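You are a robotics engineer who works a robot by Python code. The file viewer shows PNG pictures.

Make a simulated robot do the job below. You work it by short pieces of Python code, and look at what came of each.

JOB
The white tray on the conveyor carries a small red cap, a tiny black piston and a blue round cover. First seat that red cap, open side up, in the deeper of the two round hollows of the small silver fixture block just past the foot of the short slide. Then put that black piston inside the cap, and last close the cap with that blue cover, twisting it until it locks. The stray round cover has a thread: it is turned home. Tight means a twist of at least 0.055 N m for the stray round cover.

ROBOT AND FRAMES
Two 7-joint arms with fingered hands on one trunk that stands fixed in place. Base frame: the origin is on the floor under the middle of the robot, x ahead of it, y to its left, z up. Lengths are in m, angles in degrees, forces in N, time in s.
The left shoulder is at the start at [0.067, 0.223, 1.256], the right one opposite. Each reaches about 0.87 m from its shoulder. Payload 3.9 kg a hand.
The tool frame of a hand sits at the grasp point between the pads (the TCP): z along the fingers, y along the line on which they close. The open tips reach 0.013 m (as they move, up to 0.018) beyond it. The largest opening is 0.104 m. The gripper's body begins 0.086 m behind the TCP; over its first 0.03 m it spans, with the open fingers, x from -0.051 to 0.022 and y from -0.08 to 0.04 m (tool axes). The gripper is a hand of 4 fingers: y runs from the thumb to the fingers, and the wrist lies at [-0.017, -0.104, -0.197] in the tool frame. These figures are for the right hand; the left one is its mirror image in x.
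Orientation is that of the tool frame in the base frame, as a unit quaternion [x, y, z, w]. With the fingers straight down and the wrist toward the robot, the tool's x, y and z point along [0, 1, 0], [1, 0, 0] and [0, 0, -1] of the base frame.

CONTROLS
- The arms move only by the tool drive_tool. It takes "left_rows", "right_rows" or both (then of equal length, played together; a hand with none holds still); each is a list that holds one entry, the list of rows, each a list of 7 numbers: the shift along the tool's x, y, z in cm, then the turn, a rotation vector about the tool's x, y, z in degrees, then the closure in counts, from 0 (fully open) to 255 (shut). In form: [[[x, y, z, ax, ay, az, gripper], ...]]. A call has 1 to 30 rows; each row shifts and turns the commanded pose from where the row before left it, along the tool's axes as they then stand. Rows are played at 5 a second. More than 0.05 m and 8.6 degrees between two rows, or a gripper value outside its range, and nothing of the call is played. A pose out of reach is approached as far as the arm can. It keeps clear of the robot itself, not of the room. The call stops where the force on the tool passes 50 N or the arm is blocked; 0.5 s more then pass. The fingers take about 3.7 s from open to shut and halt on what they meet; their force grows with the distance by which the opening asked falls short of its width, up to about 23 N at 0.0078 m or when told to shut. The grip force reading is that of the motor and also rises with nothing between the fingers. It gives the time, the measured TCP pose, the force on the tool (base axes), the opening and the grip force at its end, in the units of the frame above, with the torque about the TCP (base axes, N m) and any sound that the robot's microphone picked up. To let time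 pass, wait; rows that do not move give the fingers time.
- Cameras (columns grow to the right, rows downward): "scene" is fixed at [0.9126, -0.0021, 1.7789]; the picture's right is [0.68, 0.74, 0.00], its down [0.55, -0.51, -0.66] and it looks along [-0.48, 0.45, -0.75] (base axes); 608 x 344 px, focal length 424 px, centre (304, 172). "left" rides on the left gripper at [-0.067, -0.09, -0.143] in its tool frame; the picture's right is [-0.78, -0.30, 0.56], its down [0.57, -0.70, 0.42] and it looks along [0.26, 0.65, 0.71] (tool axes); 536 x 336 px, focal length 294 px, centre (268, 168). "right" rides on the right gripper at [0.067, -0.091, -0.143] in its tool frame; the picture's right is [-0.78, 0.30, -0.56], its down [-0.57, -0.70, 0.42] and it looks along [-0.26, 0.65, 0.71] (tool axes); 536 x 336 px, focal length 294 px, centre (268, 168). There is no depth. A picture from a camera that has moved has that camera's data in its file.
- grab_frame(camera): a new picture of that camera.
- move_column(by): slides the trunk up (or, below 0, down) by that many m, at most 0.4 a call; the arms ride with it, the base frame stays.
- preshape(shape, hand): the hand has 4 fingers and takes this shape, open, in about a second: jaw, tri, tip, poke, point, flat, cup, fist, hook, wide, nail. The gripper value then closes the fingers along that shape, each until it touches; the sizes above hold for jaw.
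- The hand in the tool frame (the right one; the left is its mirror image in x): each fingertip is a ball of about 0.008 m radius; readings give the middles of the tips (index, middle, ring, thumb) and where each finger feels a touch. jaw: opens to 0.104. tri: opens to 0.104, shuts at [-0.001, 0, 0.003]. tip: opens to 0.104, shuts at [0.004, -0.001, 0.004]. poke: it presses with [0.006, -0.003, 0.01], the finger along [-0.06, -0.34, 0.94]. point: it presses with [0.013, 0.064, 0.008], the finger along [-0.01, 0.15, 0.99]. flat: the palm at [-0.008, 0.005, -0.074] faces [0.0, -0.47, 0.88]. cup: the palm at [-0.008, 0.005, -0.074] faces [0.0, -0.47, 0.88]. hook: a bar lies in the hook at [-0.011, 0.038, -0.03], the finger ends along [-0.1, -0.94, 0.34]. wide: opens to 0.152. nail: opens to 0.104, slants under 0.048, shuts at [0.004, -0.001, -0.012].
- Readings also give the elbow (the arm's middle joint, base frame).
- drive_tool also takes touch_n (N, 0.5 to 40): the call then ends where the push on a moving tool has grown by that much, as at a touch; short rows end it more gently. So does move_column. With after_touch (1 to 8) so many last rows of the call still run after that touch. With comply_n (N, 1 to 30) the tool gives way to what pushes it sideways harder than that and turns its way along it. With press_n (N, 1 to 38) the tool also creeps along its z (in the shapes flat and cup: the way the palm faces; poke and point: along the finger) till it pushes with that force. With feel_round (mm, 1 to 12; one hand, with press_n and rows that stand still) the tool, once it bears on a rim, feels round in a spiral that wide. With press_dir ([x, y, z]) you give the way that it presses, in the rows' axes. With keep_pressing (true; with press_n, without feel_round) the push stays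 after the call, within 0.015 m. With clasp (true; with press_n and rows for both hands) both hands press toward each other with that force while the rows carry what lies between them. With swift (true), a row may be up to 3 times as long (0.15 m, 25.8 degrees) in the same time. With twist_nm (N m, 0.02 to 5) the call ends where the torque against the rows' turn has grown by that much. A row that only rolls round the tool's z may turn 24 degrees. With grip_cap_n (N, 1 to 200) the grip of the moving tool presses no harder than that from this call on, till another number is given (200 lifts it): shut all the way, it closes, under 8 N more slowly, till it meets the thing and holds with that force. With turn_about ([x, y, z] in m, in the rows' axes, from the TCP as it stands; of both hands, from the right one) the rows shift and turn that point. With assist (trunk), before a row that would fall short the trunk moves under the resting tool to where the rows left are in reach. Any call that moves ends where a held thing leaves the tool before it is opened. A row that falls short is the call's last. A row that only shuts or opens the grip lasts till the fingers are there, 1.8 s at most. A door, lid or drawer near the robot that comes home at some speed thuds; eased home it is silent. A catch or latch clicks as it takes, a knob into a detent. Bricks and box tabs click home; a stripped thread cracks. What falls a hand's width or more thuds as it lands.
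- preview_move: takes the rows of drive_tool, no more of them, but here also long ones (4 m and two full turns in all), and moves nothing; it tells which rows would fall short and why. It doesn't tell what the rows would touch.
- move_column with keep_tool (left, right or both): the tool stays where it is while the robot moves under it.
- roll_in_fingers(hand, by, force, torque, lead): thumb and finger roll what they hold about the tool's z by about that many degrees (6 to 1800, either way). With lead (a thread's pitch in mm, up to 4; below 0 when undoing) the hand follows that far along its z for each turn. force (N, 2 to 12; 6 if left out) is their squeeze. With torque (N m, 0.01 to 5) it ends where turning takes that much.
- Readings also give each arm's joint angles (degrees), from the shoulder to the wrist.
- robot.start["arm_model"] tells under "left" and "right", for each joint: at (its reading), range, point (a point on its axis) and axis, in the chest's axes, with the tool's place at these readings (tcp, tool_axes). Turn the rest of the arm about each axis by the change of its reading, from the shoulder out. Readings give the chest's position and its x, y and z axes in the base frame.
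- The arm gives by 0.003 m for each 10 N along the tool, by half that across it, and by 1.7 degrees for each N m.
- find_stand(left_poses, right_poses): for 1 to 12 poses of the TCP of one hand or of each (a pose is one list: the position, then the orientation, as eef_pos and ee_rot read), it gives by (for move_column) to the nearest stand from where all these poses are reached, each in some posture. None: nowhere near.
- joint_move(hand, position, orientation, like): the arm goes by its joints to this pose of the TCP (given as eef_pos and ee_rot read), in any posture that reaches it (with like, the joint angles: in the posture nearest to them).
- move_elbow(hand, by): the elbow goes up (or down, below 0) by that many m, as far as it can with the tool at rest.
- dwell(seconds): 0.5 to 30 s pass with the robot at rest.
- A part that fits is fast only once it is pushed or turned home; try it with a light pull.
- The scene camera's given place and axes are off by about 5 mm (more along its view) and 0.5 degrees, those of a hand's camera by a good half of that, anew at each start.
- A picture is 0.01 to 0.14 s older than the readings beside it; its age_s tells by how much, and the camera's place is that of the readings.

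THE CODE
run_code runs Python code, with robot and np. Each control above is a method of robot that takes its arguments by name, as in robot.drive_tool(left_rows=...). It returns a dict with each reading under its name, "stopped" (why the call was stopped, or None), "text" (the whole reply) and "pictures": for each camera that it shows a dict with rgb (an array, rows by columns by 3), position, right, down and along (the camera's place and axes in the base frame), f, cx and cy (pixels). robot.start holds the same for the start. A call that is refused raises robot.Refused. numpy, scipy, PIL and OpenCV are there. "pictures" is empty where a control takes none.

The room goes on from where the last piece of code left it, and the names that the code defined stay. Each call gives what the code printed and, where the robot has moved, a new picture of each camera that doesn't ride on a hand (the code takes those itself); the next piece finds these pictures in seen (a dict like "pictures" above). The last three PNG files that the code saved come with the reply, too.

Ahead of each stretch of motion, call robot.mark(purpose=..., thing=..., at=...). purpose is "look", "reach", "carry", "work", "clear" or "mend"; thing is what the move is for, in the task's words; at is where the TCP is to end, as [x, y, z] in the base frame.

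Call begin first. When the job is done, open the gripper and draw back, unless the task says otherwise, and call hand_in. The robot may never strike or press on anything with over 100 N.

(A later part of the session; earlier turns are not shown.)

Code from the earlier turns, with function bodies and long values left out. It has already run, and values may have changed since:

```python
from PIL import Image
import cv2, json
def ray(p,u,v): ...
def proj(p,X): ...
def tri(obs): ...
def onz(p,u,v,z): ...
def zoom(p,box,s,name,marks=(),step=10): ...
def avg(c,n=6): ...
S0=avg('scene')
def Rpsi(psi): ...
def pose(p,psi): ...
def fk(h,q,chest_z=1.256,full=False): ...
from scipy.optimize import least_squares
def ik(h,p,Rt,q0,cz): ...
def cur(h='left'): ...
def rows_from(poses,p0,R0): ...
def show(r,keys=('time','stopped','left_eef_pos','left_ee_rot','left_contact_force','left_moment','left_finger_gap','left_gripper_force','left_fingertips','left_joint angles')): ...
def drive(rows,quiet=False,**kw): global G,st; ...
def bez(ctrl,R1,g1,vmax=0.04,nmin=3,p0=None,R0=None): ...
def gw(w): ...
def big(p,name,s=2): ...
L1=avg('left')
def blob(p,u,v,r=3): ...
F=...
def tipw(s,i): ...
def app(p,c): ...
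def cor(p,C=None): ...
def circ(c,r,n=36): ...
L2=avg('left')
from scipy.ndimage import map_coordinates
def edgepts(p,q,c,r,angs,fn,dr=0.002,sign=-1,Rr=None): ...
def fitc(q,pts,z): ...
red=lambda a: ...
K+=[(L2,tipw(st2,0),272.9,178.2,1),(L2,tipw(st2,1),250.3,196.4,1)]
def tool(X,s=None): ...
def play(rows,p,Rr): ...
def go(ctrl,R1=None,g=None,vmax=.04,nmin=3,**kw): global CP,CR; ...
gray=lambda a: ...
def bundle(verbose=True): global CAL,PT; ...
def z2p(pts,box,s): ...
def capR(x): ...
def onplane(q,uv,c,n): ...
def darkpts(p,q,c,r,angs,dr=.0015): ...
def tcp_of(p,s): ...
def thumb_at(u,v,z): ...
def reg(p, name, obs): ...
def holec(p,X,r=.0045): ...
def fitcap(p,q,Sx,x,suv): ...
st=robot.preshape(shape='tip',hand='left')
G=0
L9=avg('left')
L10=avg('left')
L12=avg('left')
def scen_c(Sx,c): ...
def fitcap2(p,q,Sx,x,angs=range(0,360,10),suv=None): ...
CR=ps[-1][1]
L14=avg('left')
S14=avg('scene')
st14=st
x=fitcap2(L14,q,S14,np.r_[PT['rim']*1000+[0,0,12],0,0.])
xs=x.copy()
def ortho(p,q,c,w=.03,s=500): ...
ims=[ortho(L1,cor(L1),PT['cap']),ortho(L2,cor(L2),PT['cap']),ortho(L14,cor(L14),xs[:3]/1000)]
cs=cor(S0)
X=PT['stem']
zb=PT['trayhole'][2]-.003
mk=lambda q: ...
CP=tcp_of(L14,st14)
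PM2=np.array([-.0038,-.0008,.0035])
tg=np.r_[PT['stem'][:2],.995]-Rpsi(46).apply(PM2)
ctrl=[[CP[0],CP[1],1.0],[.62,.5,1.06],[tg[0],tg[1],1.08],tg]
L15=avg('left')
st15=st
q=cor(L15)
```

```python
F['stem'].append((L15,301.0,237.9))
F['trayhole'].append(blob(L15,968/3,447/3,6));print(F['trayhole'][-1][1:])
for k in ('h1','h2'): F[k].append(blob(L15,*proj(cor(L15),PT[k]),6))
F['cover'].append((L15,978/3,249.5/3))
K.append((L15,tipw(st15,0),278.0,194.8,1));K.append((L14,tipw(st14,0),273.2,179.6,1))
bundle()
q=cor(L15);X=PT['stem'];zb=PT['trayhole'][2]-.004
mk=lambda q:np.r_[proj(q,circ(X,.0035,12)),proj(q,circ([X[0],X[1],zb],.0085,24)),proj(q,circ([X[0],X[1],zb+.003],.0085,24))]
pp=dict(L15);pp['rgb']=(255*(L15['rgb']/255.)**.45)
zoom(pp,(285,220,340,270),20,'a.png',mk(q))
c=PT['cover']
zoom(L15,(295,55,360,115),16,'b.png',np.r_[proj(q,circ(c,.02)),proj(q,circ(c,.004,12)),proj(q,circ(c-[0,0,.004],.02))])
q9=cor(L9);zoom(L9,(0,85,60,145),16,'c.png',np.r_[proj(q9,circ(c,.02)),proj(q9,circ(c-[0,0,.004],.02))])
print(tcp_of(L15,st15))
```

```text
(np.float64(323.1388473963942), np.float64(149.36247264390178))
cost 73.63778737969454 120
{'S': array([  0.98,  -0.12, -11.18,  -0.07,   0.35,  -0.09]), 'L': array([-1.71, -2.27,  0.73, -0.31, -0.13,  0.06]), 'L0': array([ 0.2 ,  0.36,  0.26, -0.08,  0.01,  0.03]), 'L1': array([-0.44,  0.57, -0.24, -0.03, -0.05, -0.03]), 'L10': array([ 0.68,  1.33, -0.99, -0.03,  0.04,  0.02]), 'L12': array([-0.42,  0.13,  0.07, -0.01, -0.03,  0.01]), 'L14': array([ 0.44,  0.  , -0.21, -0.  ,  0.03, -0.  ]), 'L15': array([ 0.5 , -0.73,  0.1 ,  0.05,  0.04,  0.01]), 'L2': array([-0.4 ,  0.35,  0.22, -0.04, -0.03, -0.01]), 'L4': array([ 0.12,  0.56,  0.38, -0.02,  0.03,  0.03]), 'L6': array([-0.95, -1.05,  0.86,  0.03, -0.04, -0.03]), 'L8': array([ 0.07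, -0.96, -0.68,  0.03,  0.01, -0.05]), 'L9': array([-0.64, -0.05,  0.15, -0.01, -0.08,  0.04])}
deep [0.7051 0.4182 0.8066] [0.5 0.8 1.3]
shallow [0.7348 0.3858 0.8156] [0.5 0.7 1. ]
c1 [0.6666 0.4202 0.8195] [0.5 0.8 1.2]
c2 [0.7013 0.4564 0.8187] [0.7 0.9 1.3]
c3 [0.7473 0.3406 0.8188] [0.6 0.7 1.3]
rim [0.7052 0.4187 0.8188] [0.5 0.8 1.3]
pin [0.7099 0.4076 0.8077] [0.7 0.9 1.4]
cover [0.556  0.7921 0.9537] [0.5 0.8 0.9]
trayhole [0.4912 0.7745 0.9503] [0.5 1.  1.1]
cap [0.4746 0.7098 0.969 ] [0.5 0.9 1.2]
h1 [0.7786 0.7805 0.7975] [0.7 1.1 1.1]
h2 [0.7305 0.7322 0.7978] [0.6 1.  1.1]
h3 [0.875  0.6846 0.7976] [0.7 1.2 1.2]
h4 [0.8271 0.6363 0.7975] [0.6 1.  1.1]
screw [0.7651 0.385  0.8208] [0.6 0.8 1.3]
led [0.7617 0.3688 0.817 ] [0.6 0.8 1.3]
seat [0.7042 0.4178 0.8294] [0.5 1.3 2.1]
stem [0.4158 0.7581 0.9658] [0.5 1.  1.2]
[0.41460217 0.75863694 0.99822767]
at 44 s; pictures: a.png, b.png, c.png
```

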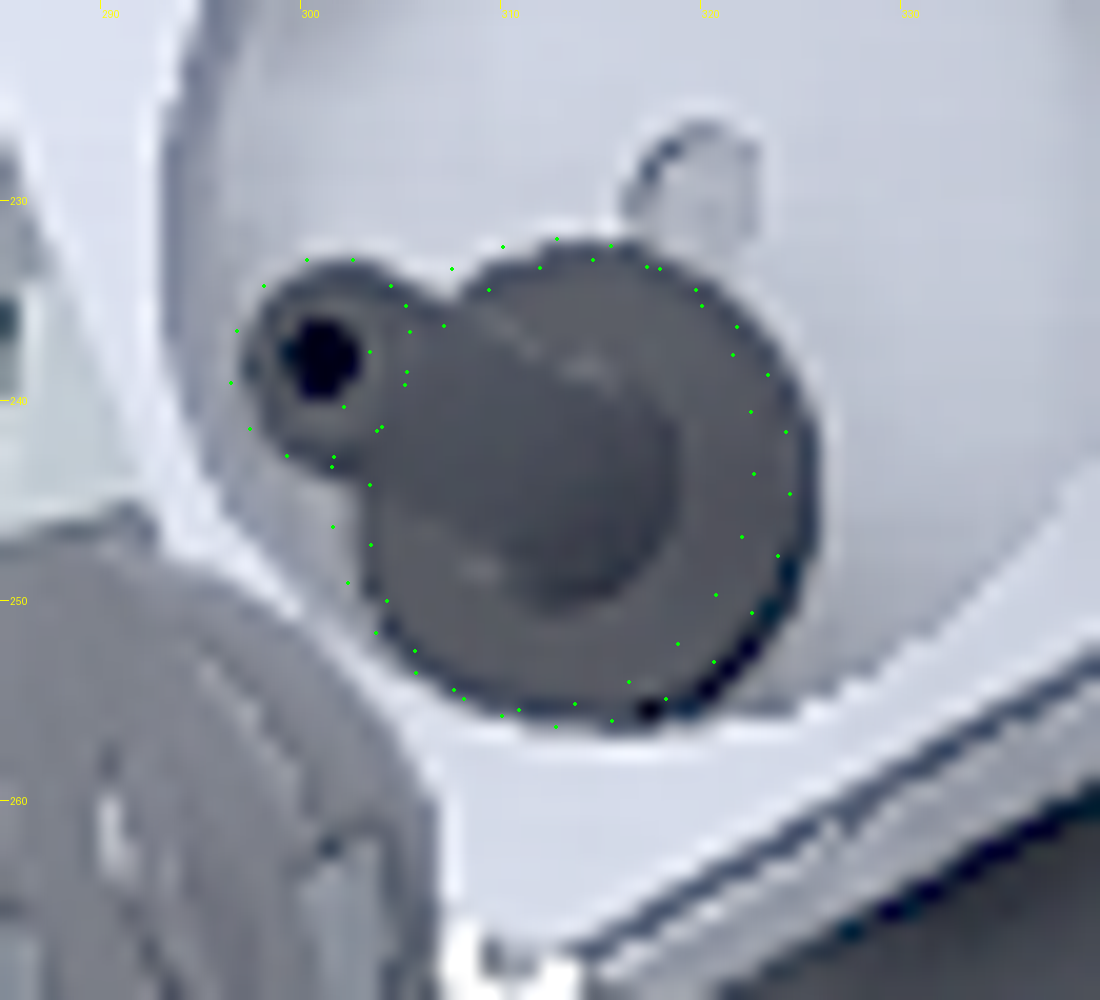

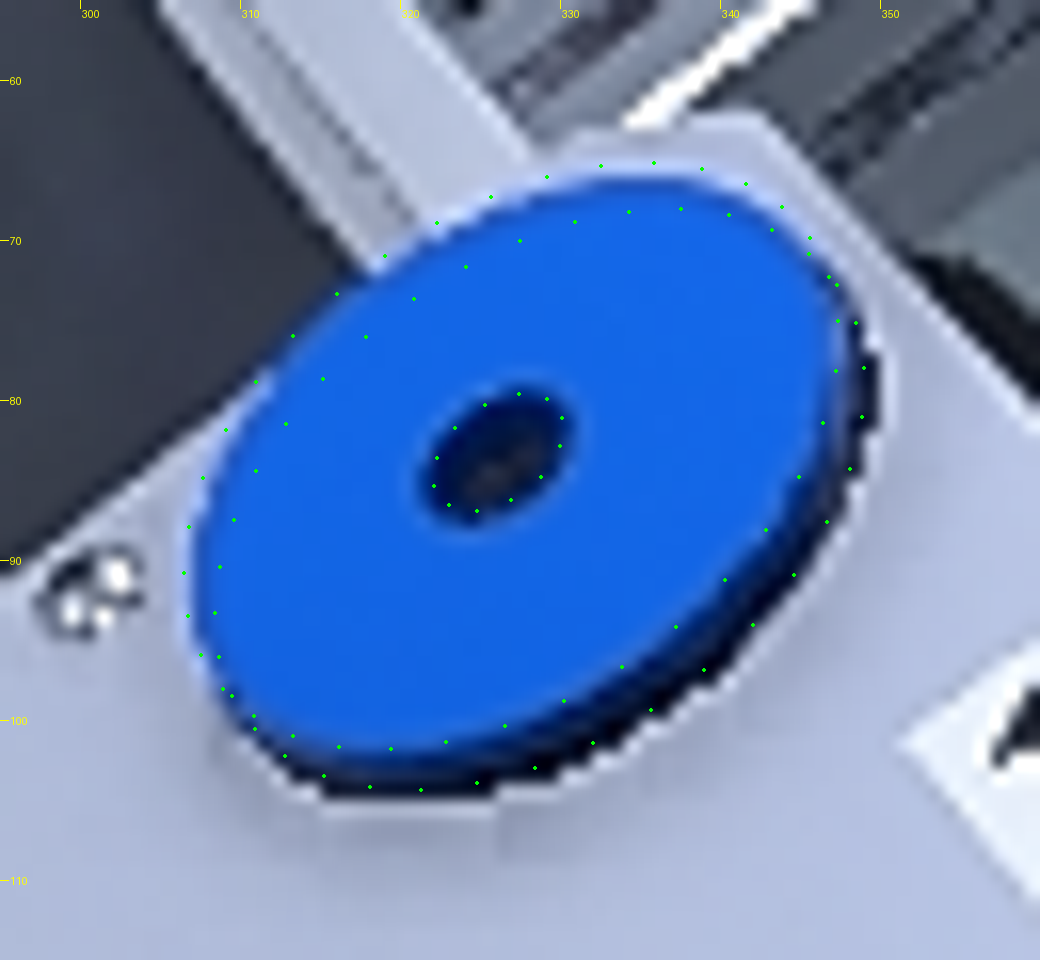

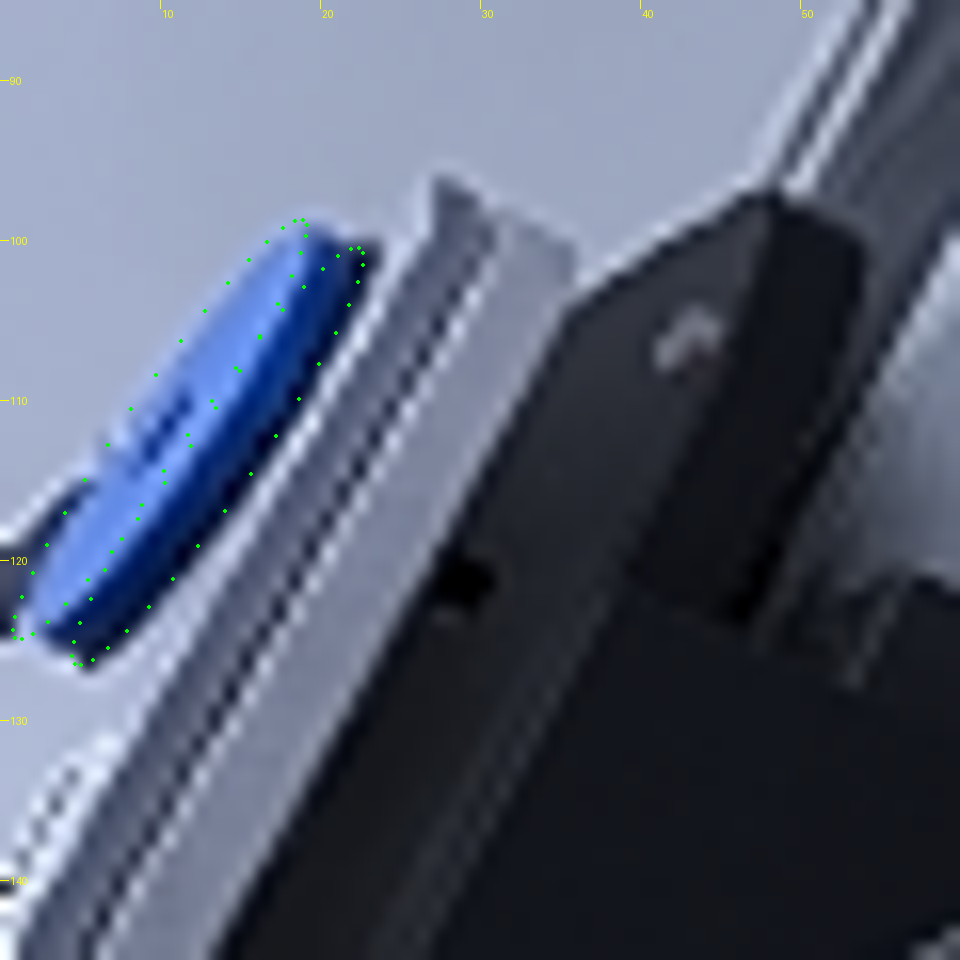

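```python
CP=tcp_of(L15,st15)
PM2=np.array([-.0041,-.0007,.0034])
tg=PT['stem']-[0,0.0003,.004]-CR.apply(PM2)
robot.mark(purpose='reach',thing='tiny black piston',at=list(map(float,tg)))
go([tg+[0,0,.015],tg],g=gw(.019),vmax=.012,nmin=5)
L16=avg('left');S16=avg('scene');st16=st
q=reg(L16,'L16',[(PT[k],*blob(L16,*proj(cor(L16),PT[k]),7)[1:]) for k in('trayhole',)])
zoom(L16,(230,170,340,280),9,'a.png',np.r_[mk(q),[proj(q,tipw(st,i)) for i in (0,3)]]);print(tcp_of(L16,st),CR.inv().apply(PT['stem']-tcp_of(L16,st)))
zoom(S16,(360,105,410,145),20,'b.png',mk(cs))
```

```text
time: 45.5
left_eef_pos: [0.4129, 0.7618, 0.9661]
left_ee_rot: [0.376, 0.927, -0.001, 0.001]
left_contact_force: [-0.5, -1.0, 0.3]
left_moment: [0.0, 0.03, -0.01]
left_finger_gap: 0.017
left_gripper_force: 0.1
left_shape: tip
left_fingertips: [[-0.009, 0.0165, 0.0038], [0.0116, -0.0028, -0.0466], [0.0297, -0.0064, -0.0541], [-0.0001, -0.0183, 0.0032]]
left_joint angles: [-12.5, 62.6, 23.8, 80.2, 46.7, -61.0, 26.1]
left_elbow: [0.0472, 0.488, 1.1321]
left joints allow a turn about the tool's z of: [60.0, -100.0]
trunk travel left (down, up): [-0.709, 0.231]
chest position: [-0.0005, 0.0008, 1.255]
CMD [0.4133 0.7612 0.9652]
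L16 [ 0.49  0.61  0.01 -0.04  0.03  0.01] 0.6
[0.41337301 0.76145339 0.96573242] [-4.0384235e-03 -7.2794310e-04 -8.5779646e-05]
at 45 s; pictures: scene, a.png, b.png
```

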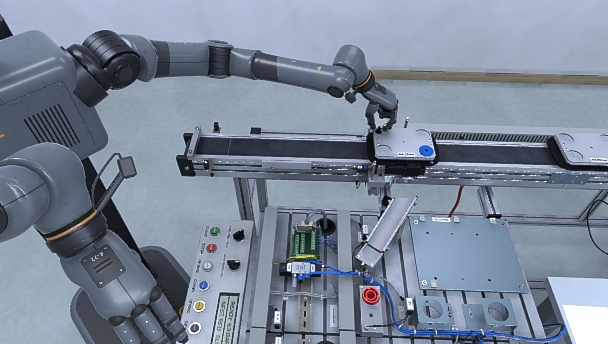

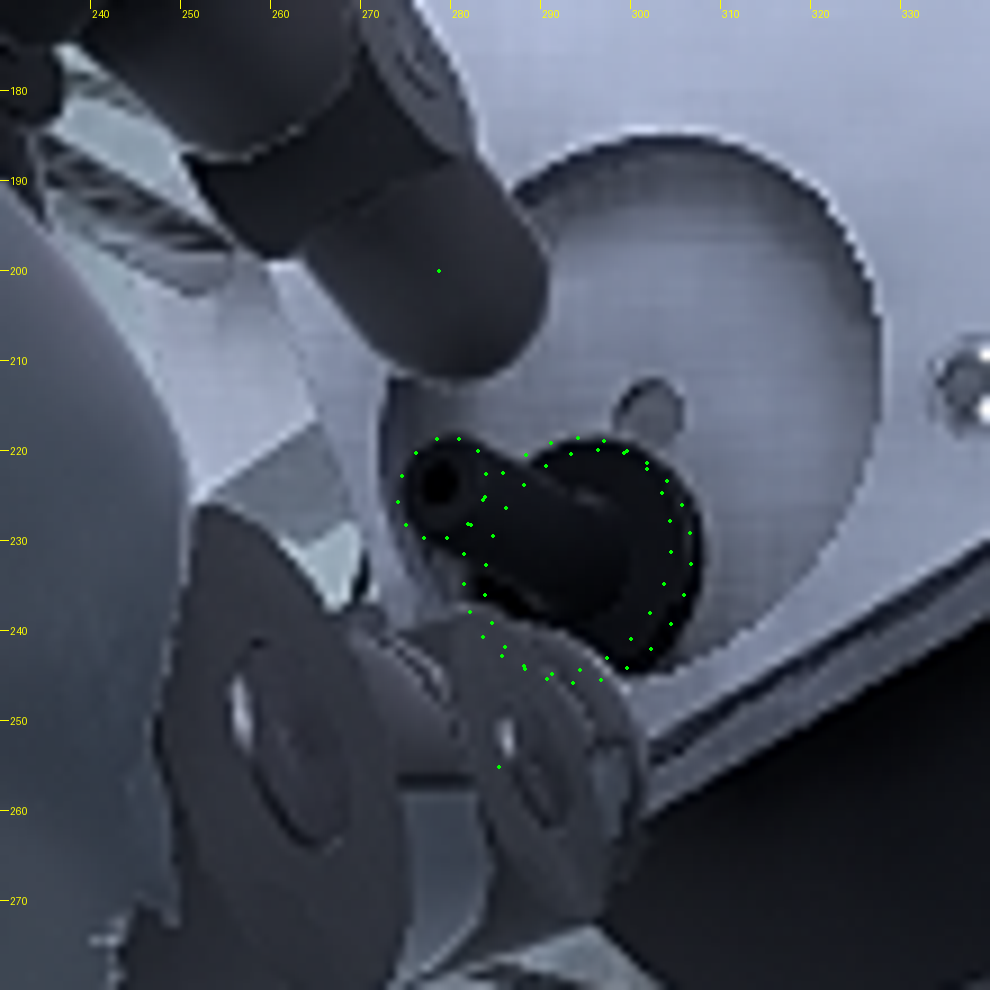

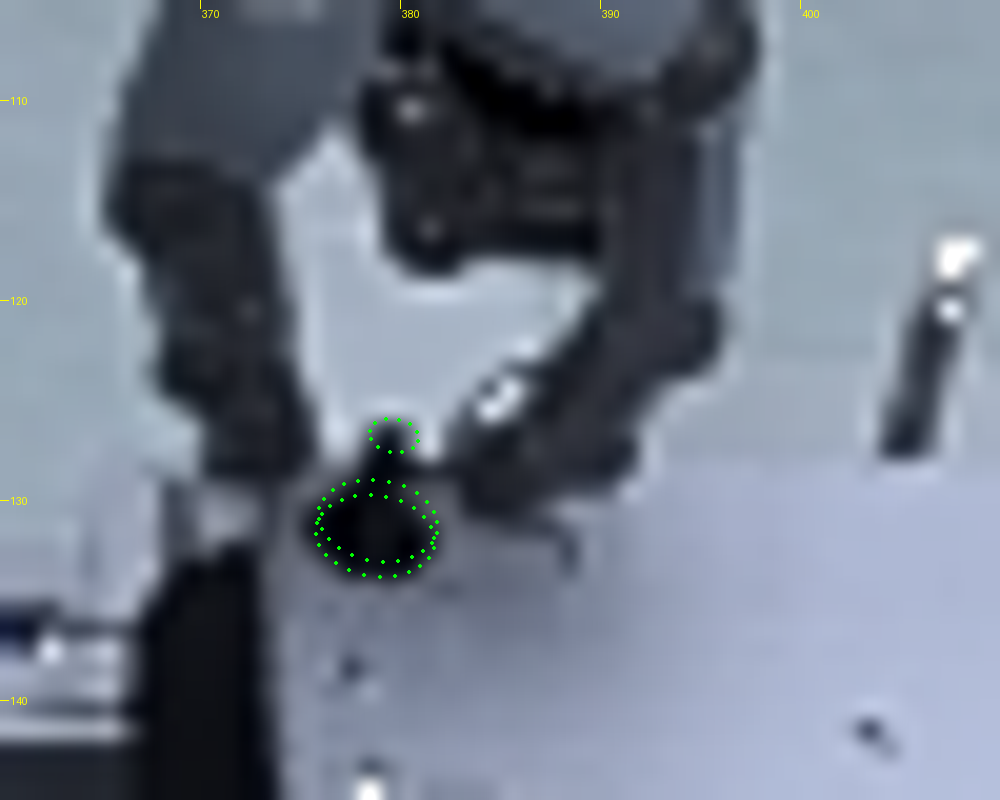

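```python
drive([[0,0,.15,0,0,0,gw(.013)],[0,0,0,0,0,0,255]],grip_cap_n=3);CP=CP-[0,0,.0015]
L17=avg('left');st17=st
q=reg(L17,'L17',[(PT[k],*blob(L17,*proj(cor(L17),PT[k]),7)[1:]) for k in('trayhole',)])
def gam(p): pp=dict(p);pp['rgb']=(255*(p['rgb']/255.)**.55);return pp
zoom(gam(L17),(230,170,340,280),9,'a.png',np.r_[mk(q),[proj(q,tipw(st,i)) for i in (0,3)]])
```

```text
time: 46.8
left_eef_pos: [0.4143, 0.7612, 0.964]
left_ee_rot: [0.376, 0.927, -0.001, 0.001]
left_contact_force: [0.7, 0.6, 1.0]
left_moment: [0.0, -0.01, -0.01]
left_finger_gap: 0.0015
left_gripper_force: 2.9
left_shape: tip
left_fingertips: [[-0.007, 0.0082, 0.0052], [0.0113, -0.0026, -0.0496], [0.0298, -0.0068, -0.0562], [0.0007, -0.0106, 0.0026]]
left_touch: [[-0.0054, 0.003, 0.0053], -, -, [-0.001, -0.0046, 0.0026]]
left_joint angles: [-12.4, 62.5, 23.7, 80.1, 46.7, -60.9, 26.1]
left_elbow: [0.0472, 0.488, 1.1321]
left joints allow a turn about the tool's z of: [60.0, -100.0]
trunk travel left (down, up): [-0.709, 0.231]
chest position: [-0.0005, 0.001, 1.255]
L17 [-0.02  0.66  0.09 -0.04 -0.    0.  ] 0.5
at 47 s; pictures: scene, a.png
```

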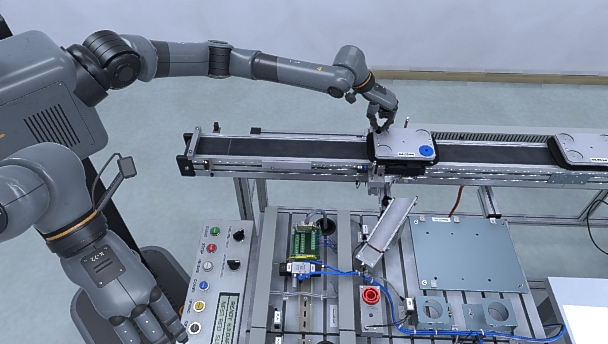

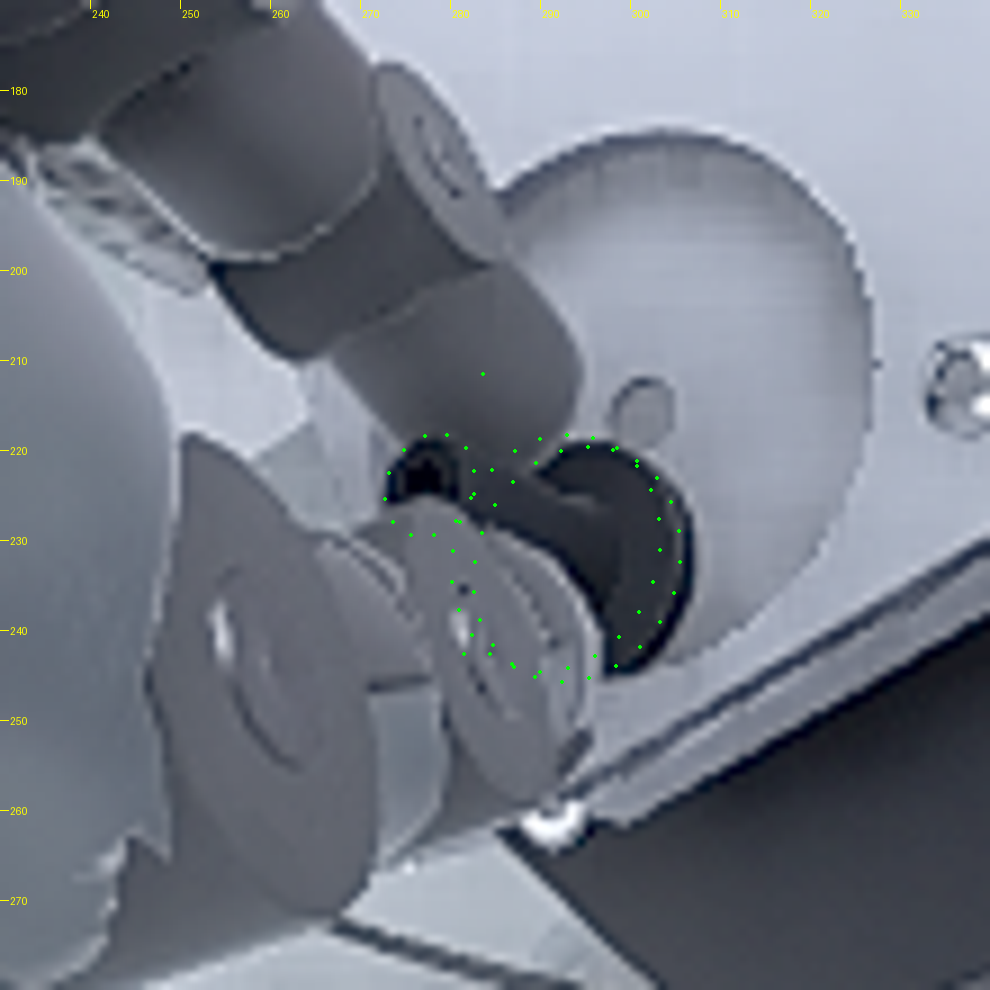

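```python
robot.mark(purpose='carry',thing='tiny black piston',at=[.7015,.421,.843])
go([CP+[0,0,.016]],vmax=.008)
L18=avg('left');st18=st;S18=avg('scene')
zoom(gam(L18),(230,170,340,280),9,'a.png',np.r_[mk(q)]);zoom(S18,(360,105,410,145),20,'b.png')
```

```text
time: 47.9
left_eef_pos: [0.4121, 0.7603, 0.9816]
left_ee_rot: [0.375, 0.927, 0.0, 0.0]
left_contact_force: [-0.3, -0.6, -0.6]
left_moment: [0.02, -0.03, 0.01]
left_finger_gap: 0.0001
left_gripper_force: 2.7
left_shape: tip
left_fingertips: [[-0.007, 0.0082, 0.0052], [0.0112, -0.0026, -0.0512], [0.03, -0.006, -0.0597], [0.0007, -0.0106, 0.0026]]
left_touch: [[-0.0047, 0.0018, 0.0054], -, -, [-0.0009, -0.0039, 0.0031]]
left_joint angles: [-12.8, 63.5, 25.1, 81.2, 47.5, -62.7, 26.1]
left_elbow: [0.05, 0.4877, 1.1373]
left joints allow a turn about the tool's z of: [60.0, -100.0]
trunk travel left (down, up): [-0.709, 0.231]
chest position: [-0.0004, 0.0009, 1.255]
CMD [0.4133 0.7612 0.9797]
at 48 s; pictures: scene, a.png, b.png
```

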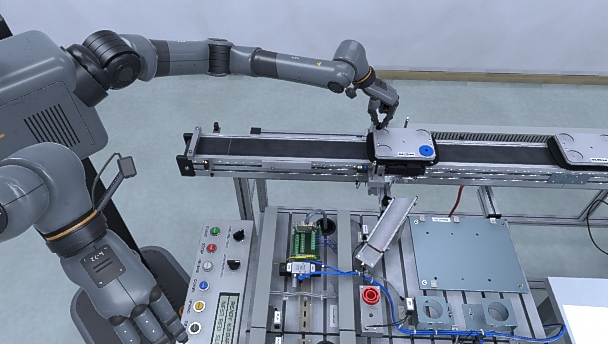

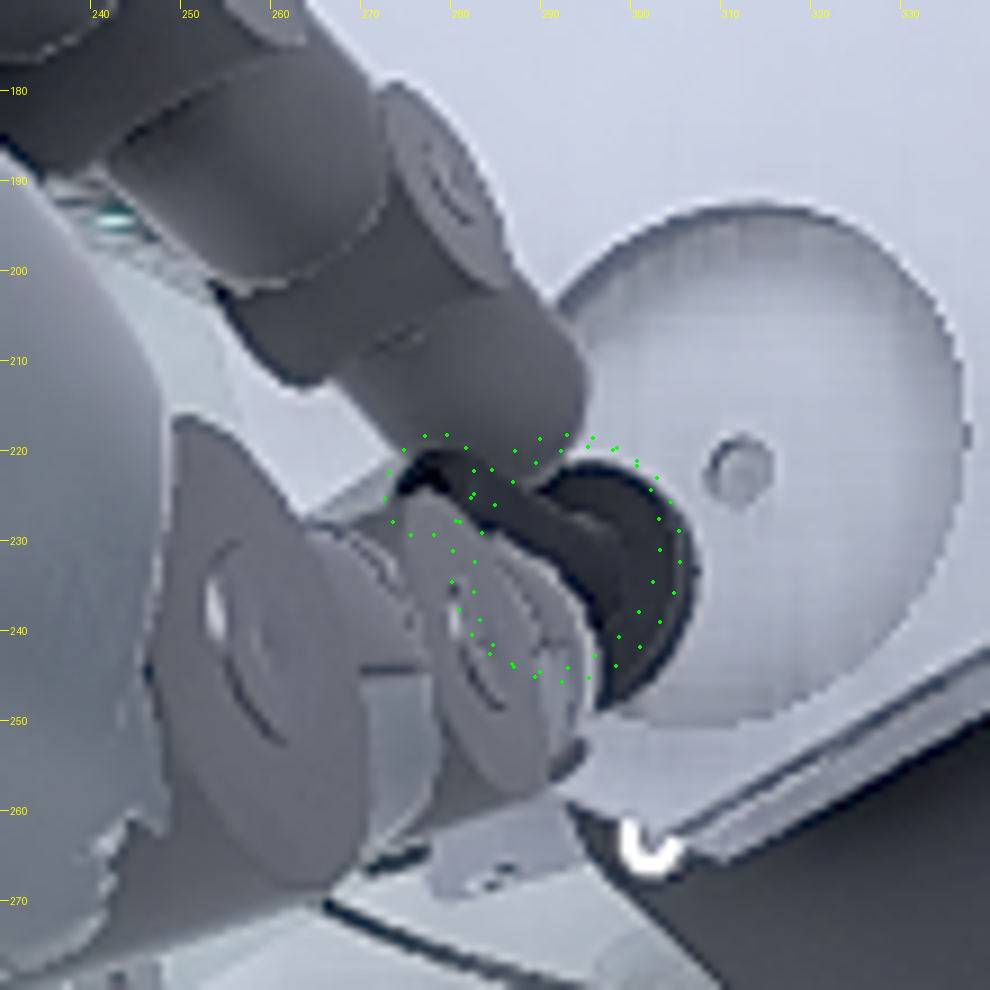

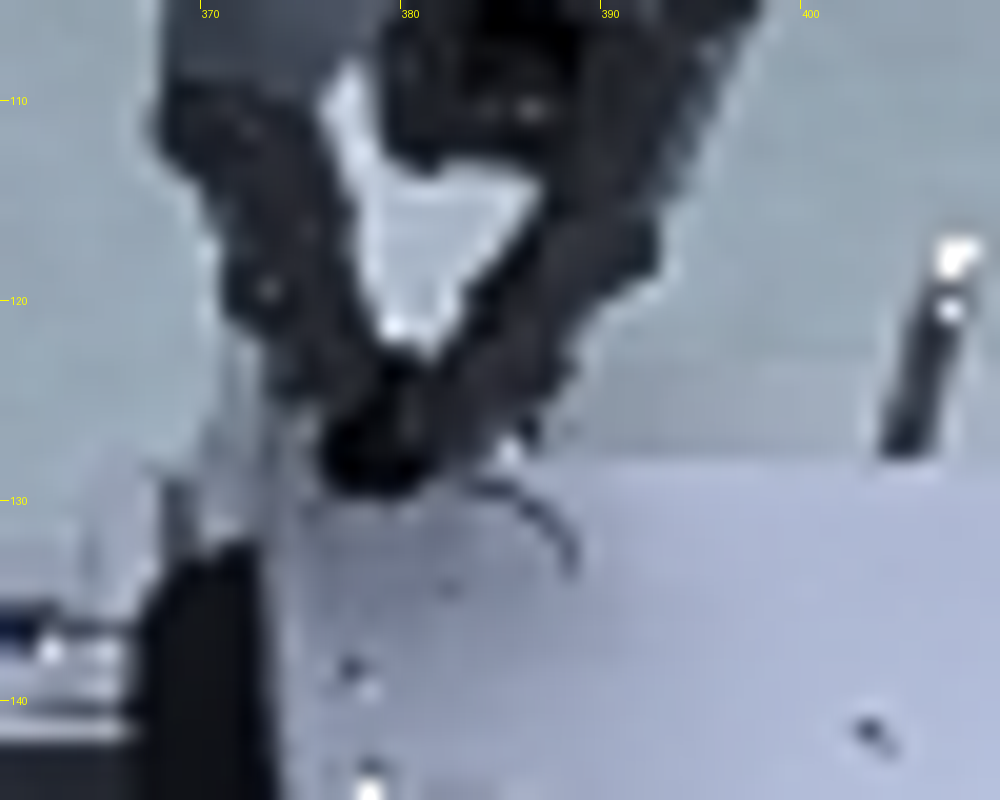

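```python
st=robot.dwell(seconds=1.0);show(st)
L19=avg('left')
zoom(gam(L19),(230,170,340,280),9,'a.png',np.r_[mk(q)])
def shift(a,b,box):
    x0,y0,x1,y1=box
    A=a['rgb'].astype('f').mean(2);B=b['rgb'].astype('f').mean(2);yy,xx=np.mgrid[y0:y1,x0:x1]
    A=cv2.GaussianBlur(A,(0,0),1);B=cv2.GaussianBlur(B,(0,0),1)
    s=least_squares(lambda d:(map_coordinates(B,[yy+d[1],xx+d[0]],order=1)*d[2]-A[y0:y1,x0:x1]).ravel(),[.01,.01,1],diff_step=.1);return s.x
print(shift(L17,L18,(297,214,312,240)),shift(L18,L19,(297,214,309,240)))
```

```text
time: 48.9
left_eef_pos: [0.4124, 0.7602, 0.9817]
left_ee_rot: [0.376, 0.927, -0.001, -0.001]
left_contact_force: [0.2, 0.1, -0.4]
left_mean force: [-0.11, -0.07, -0.22]
left_moment: [-0.01, 0.0, -0.06]
left_finger_gap: 0.0001
left_gripper_force: 3.1
left_shape: tip
left_fingertips: [[-0.007, 0.0082, 0.0052], [0.0112, -0.0026, -0.0512], [0.03, -0.006, -0.0597], [-0.0004, -0.0103, 0.0028]]
left_touch: [[-0.0069, 0.0024, 0.0053], -, -, [-0.002, -0.0037, 0.0039]]
left_joint angles: [-12.8, 63.5, 25.1, 81.1, 47.5, -62.7, 26.1]
left_elbow: [0.0517, 0.4894, 1.1392]
trunk travel left (down, up): [-0.709, 0.231]
chest position: [-0.0005, 0.0008, 1.255]
[-0.20952416  2.27647339  0.71948823] [ 0.6066727  -0.37897082  0.99962227]
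at 49 s; pictures: scene, a.png
```

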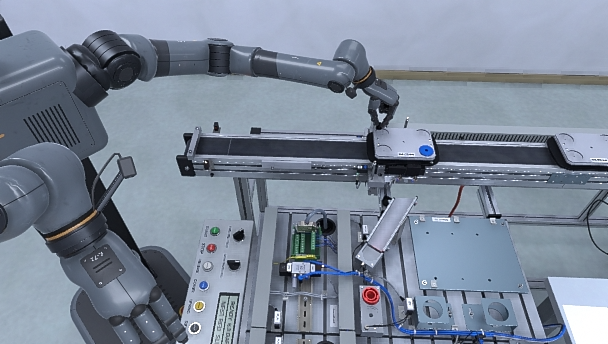

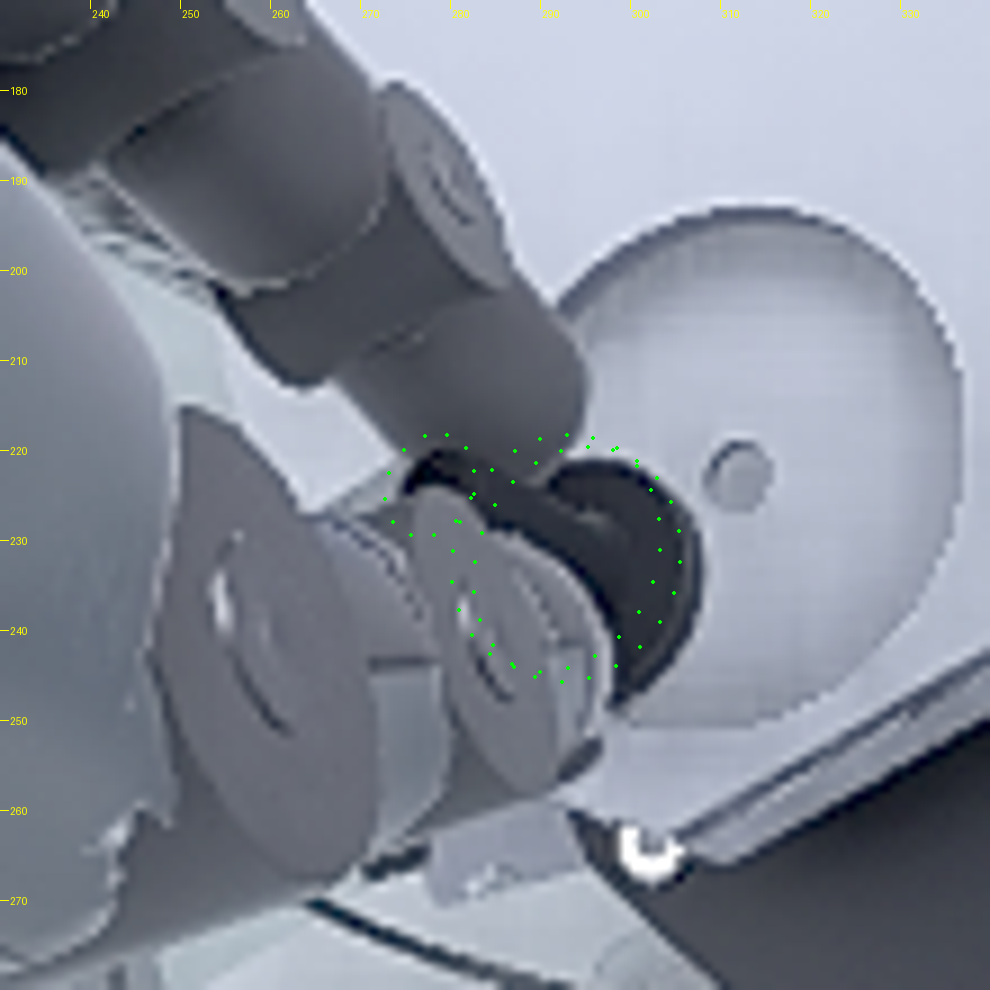

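```python
tg=np.r_[PT['seat'][:2],.861]-CR.apply([-.0045,-.0018,0])
robot.mark(purpose='carry',thing='tiny black piston',at=[float(tg[0]),float(tg[1]),.843])
ctrl=[[CP[0]+.005,CP[1]-.005,1.05],[.6,.53,1.04],[tg[0],tg[1],.98],tg]
pp=np.array([p for p,_ in play(bez(ctrl,CR,G,.04,3,CP,CR),CP,CR)]);print(pp.round(3))
go(ctrl)
L20=avg('left');S20=avg('scene');st20=st;q20=reg(L20,'L20',[holec(L20,PT['shallow'])])
zoom(gam(L20),(230,170,350,280),9,'a.png',np.r_[mk(q),proj(q20,circ(PT['seat'],.01))]);zoom(S20,(345,260,405,320),16,'b.png')
print(tcp_of(L20,st))
```

```text
[[0.414 0.761 0.983]
 [0.417 0.757 0.992]
 [0.424 0.748 1.003]
 [0.437 0.733 1.011]
 [0.452 0.714 1.018]
 [0.471 0.691 1.022]
 [0.492 0.666 1.024]
 [0.514 0.639 1.023]
 [0.538 0.611 1.021]
 [0.562 0.582 1.016]
 [0.586 0.554 1.009]
 [0.61  0.526 0.999]
 [0.633 0.5   0.986]
 [0.653 0.476 0.971]
 [0.671 0.456 0.952]
 [0.685 0.441 0.932]
 [0.695 0.43  0.91 ]
 [0.7   0.425 0.89 ]
 [0.702 0.423 0.875]
 [0.702 0.422 0.865]
 [0.702 0.422 0.861]]
time: 53.6
left_eef_pos: [0.7026, 0.4219, 0.8619]
left_ee_rot: [0.375, 0.927, -0.004, 0.001]
left_contact_force: [-0.1, 0.3, -0.3]
left_moment: [0.0, -0.02, 0.02]
left_finger_gap: 0.0001
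left_gripper_force: 3.1
left_shape: tip
left_fingertips: [[-0.007, 0.0082, 0.0052], [0.0112, -0.0026, -0.0512], [0.03, -0.006, -0.0597], [-0.0004, -0.0103, 0.0028]]
left_touch: [[-0.0064, 0.0015, 0.0054], -, -, [-0.002, -0.0039, 0.0038]]
left_joint angles: [37.3, 37.8, -32.4, 59.8, 16.8, -65.4, 69.2]
left_elbow: [0.2686, 0.3652, 1.0916]
left joints allow a turn about the tool's z of: [80.0, -40.0]
trunk travel left (down, up): [-0.709, 0.231]
chest position: [-0.0004, 0.0007, 1.2558]
CMD [0.7022 0.4222 0.861 ]
L20 [-0.52 -0.29  0.23  0.02 -0.03 -0.  ] 0.4
[0.70205692 0.42208085 0.86266773]
at 54 s; pictures: scene, a.png, b.png
```

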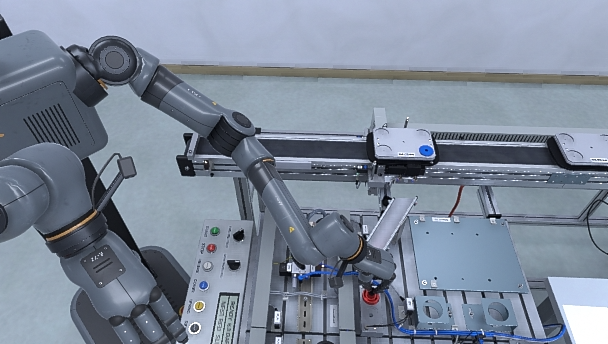

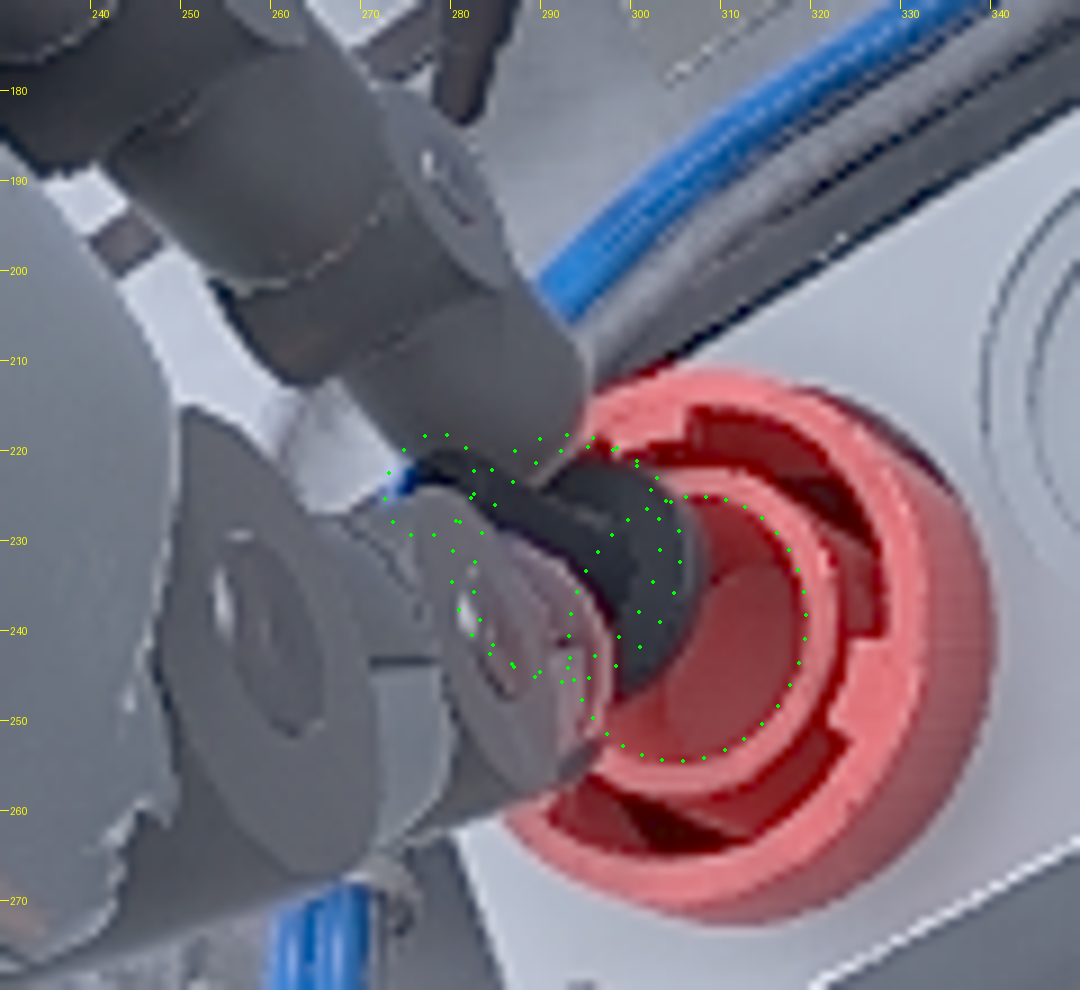

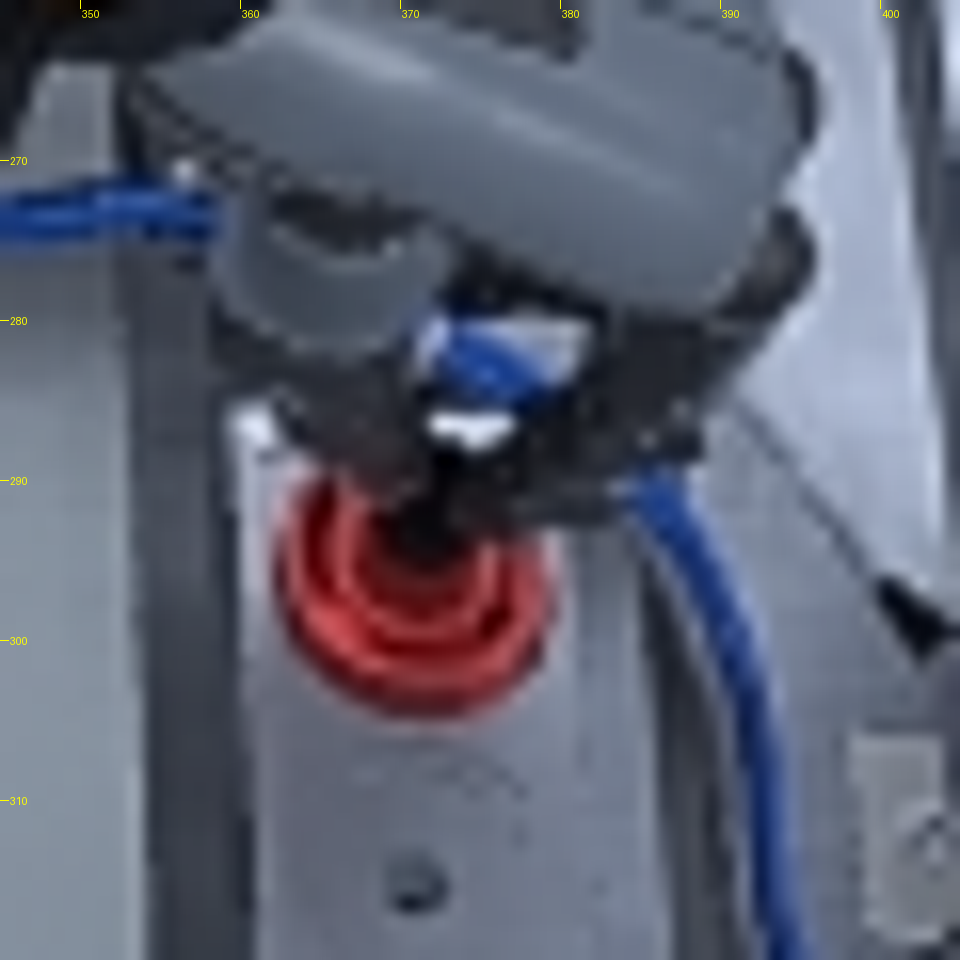

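```python
t20=tcp_of(L20,st20)
pts=z2p([(560,472),(600,459),(650,475),(690,520),(703,570),(690,630),(660,675),(630,697)],(230,170),9)
for dz in (.018,.020,.022):
    X=np.array([onz(q20,u,v,t20[2]-dz) for u,v in pts])[:,:2]
    s=least_squares(lambda c:np.linalg.norm(X-c,axis=1)*1000-8.6,PT['seat'][:2]);print(dz,(s.x-PT['seat'][:2])*1000,s.fun.round(1),fitc(q20,pts,t20[2]-dz))
print('stem top',(onz(q20,279.0,224.3,t20[2]+.001)-PT['seat'])*1000)
q16=cor(L16);pts16=z2p([(535,455),(590,438),(650,458),(690,505),(703,560),(692,620),(660,665)],(230,170),9)
for z in (.944,.946,.948): print(z,(fitc(q16,pts16,z)[0]-PT['stem'])*1000,fitc(q16,pts16,z)[1])
```

```text
0.018 [-0.31478942 -0.85654803] [ 0.3  0.4 -0.1 -0.2  0.   0.1  0.2  0.3] (array([0.7035417 , 0.41729911, 0.84466773]), np.float64(8.970009647499538), np.float64(0.06481211683564059))
0.02 [-0.04108454  0.31308003] [ 0.4  0.4 -0.1 -0.2 -0.   0.1  0.3  0.4] (array([0.70373136, 0.41857387, 0.84266773]), np.float64(9.07978828461216), np.float64(0.06557652620208021))
0.022 [0.23108587 1.48428835] [ 0.6  0.5 -0.1 -0.2 -0.   0.1  0.4  0.5] (array([0.70392102, 0.41984862, 0.84066773]), np.float64(9.189562679434077), np.float64(0.06634010635996113))
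stem top [ 0.62423343  0.65501574 34.2260585 ]
0.944 [ -0.62071531   2.0047963  -21.81819517] 10.197522759862652
0.946 [ -0.81653377   0.70239922 -19.81819517] 10.074582549383972
0.948 [ -1.01236031  -0.59999316 -17.81819517] 9.951650659097842
at 54 s; pictures: none, as the robot has not moved
```

```python
d=np.array([.0003,.0003,0])
go([CP+d-[0,0,.004],CP+d-[0,0,.0195]],vmax=.003,touch_n=2)
L21=avg('left');S21=avg('scene');st21=st;q21=reg(L21,'L21',[holec(L21,PT['shallow'])])
zoom(gam(L21),(230,170,350,280),9,'a.png',np.r_[pts,proj(q21,circ(PT['seat'],.01))]);zoom(S21,(345,260,405,320),16,'b.png')
print(tcp_of(L21,st))
```

```text
time: 55.7
left_eef_pos: [0.7024, 0.4229, 0.8495]
left_ee_rot: [0.375, 0.927, -0.003, 0.002]
left_contact_force: [0.3, -0.1, 0.8]
left_moment: [0.01, 0.01, -0.02]
left_finger_gap: 0.0001
left_gripper_force: 2.8
left_shape: tip
left_fingertips: [[-0.007, 0.0082, 0.0052], [0.0112, -0.0026, -0.0512], [0.03, -0.006, -0.0597], [-0.0004, -0.0103, 0.0028]]
left_touch: [[-0.0058, 0.0029, 0.0058], -, -, [-0.0033, -0.0042, 0.0027]]
left_joint angles: [37.3, 36.8, -33.0, 57.5, 16.1, -63.5, 69.6]
left_elbow: [0.2703, 0.3635, 1.0869]
left joints allow a turn about the tool's z of: [70.0, -30.0]
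trunk travel left (down, up): [-0.709, 0.231]
chest position: [-0.0007, 0.0006, 1.2557]
stopped in row 8 (left hand): the force on the tool changed by as much as was asked; the commanded pose now lies on the row's line, as far along as the tool got
CMD [0.7024 0.4229 0.8495]
L21 [-0.23 -0.13  0.09  0.01 -0.01 -0.  ] 0.1
[0.70254893 0.422119   0.84899916]
at 56 s; pictures: scene, a.png, b.png
```

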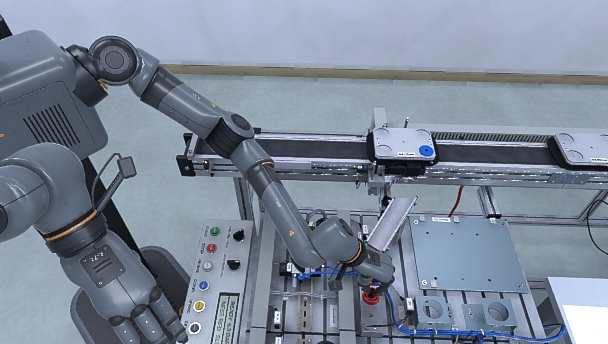

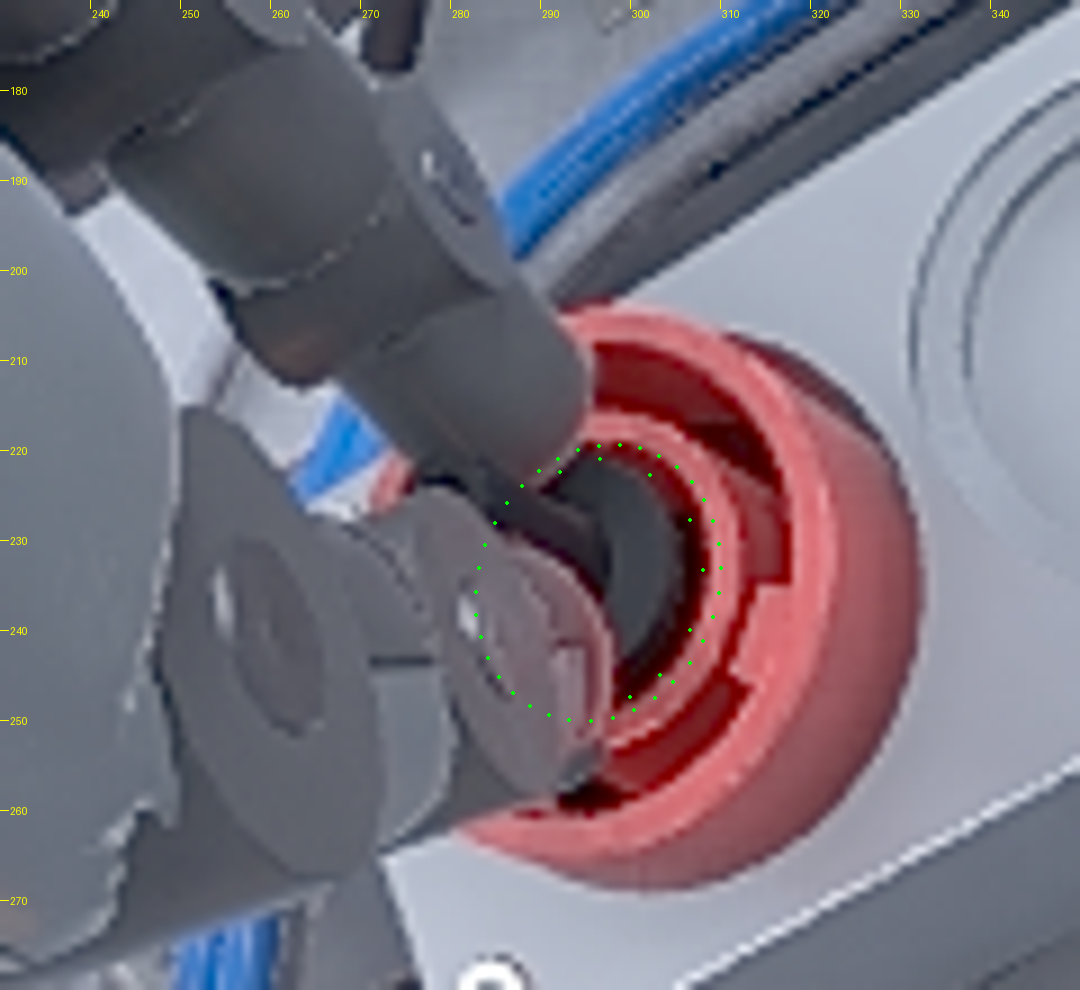

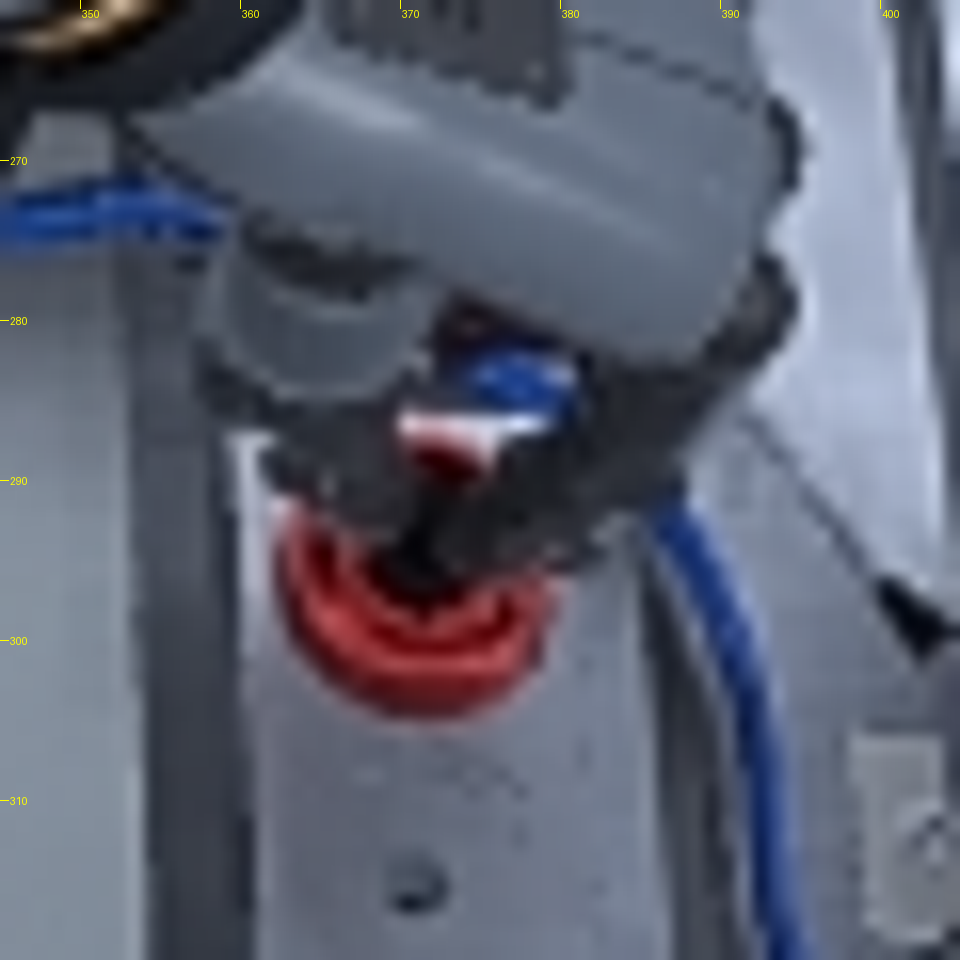

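```python
def g8(p): pp=gam(p);pp['rgb']=pp['rgb'].astype(np.uint8);return pp
t21=tcp_of(L21,st21)
a=ortho(g8(L21),q21,PT['seat'],.02,600)
b=ortho(g8(L20),q20,PT['seat']+t20-t21,.02,600)
c=ortho(g8(L16),q16,np.r_[PT['stem'][:2],.9463],.02,600)
for im in (a,b,c):
    cv2.circle(im,(300,300),150,(0,255,0),1);cv2.circle(im,(300,300),2,(0,255,0),1)
Image.fromarray(np.hstack([a,b,c])).save('a.png')
zoom(gam(L21),(270,205,320,260),18,'b.png');zoom(gam(L20),(270,205,320,260),18,'c.png')
```

```text
at 56 s; pictures: a.png, b.png, c.png
```

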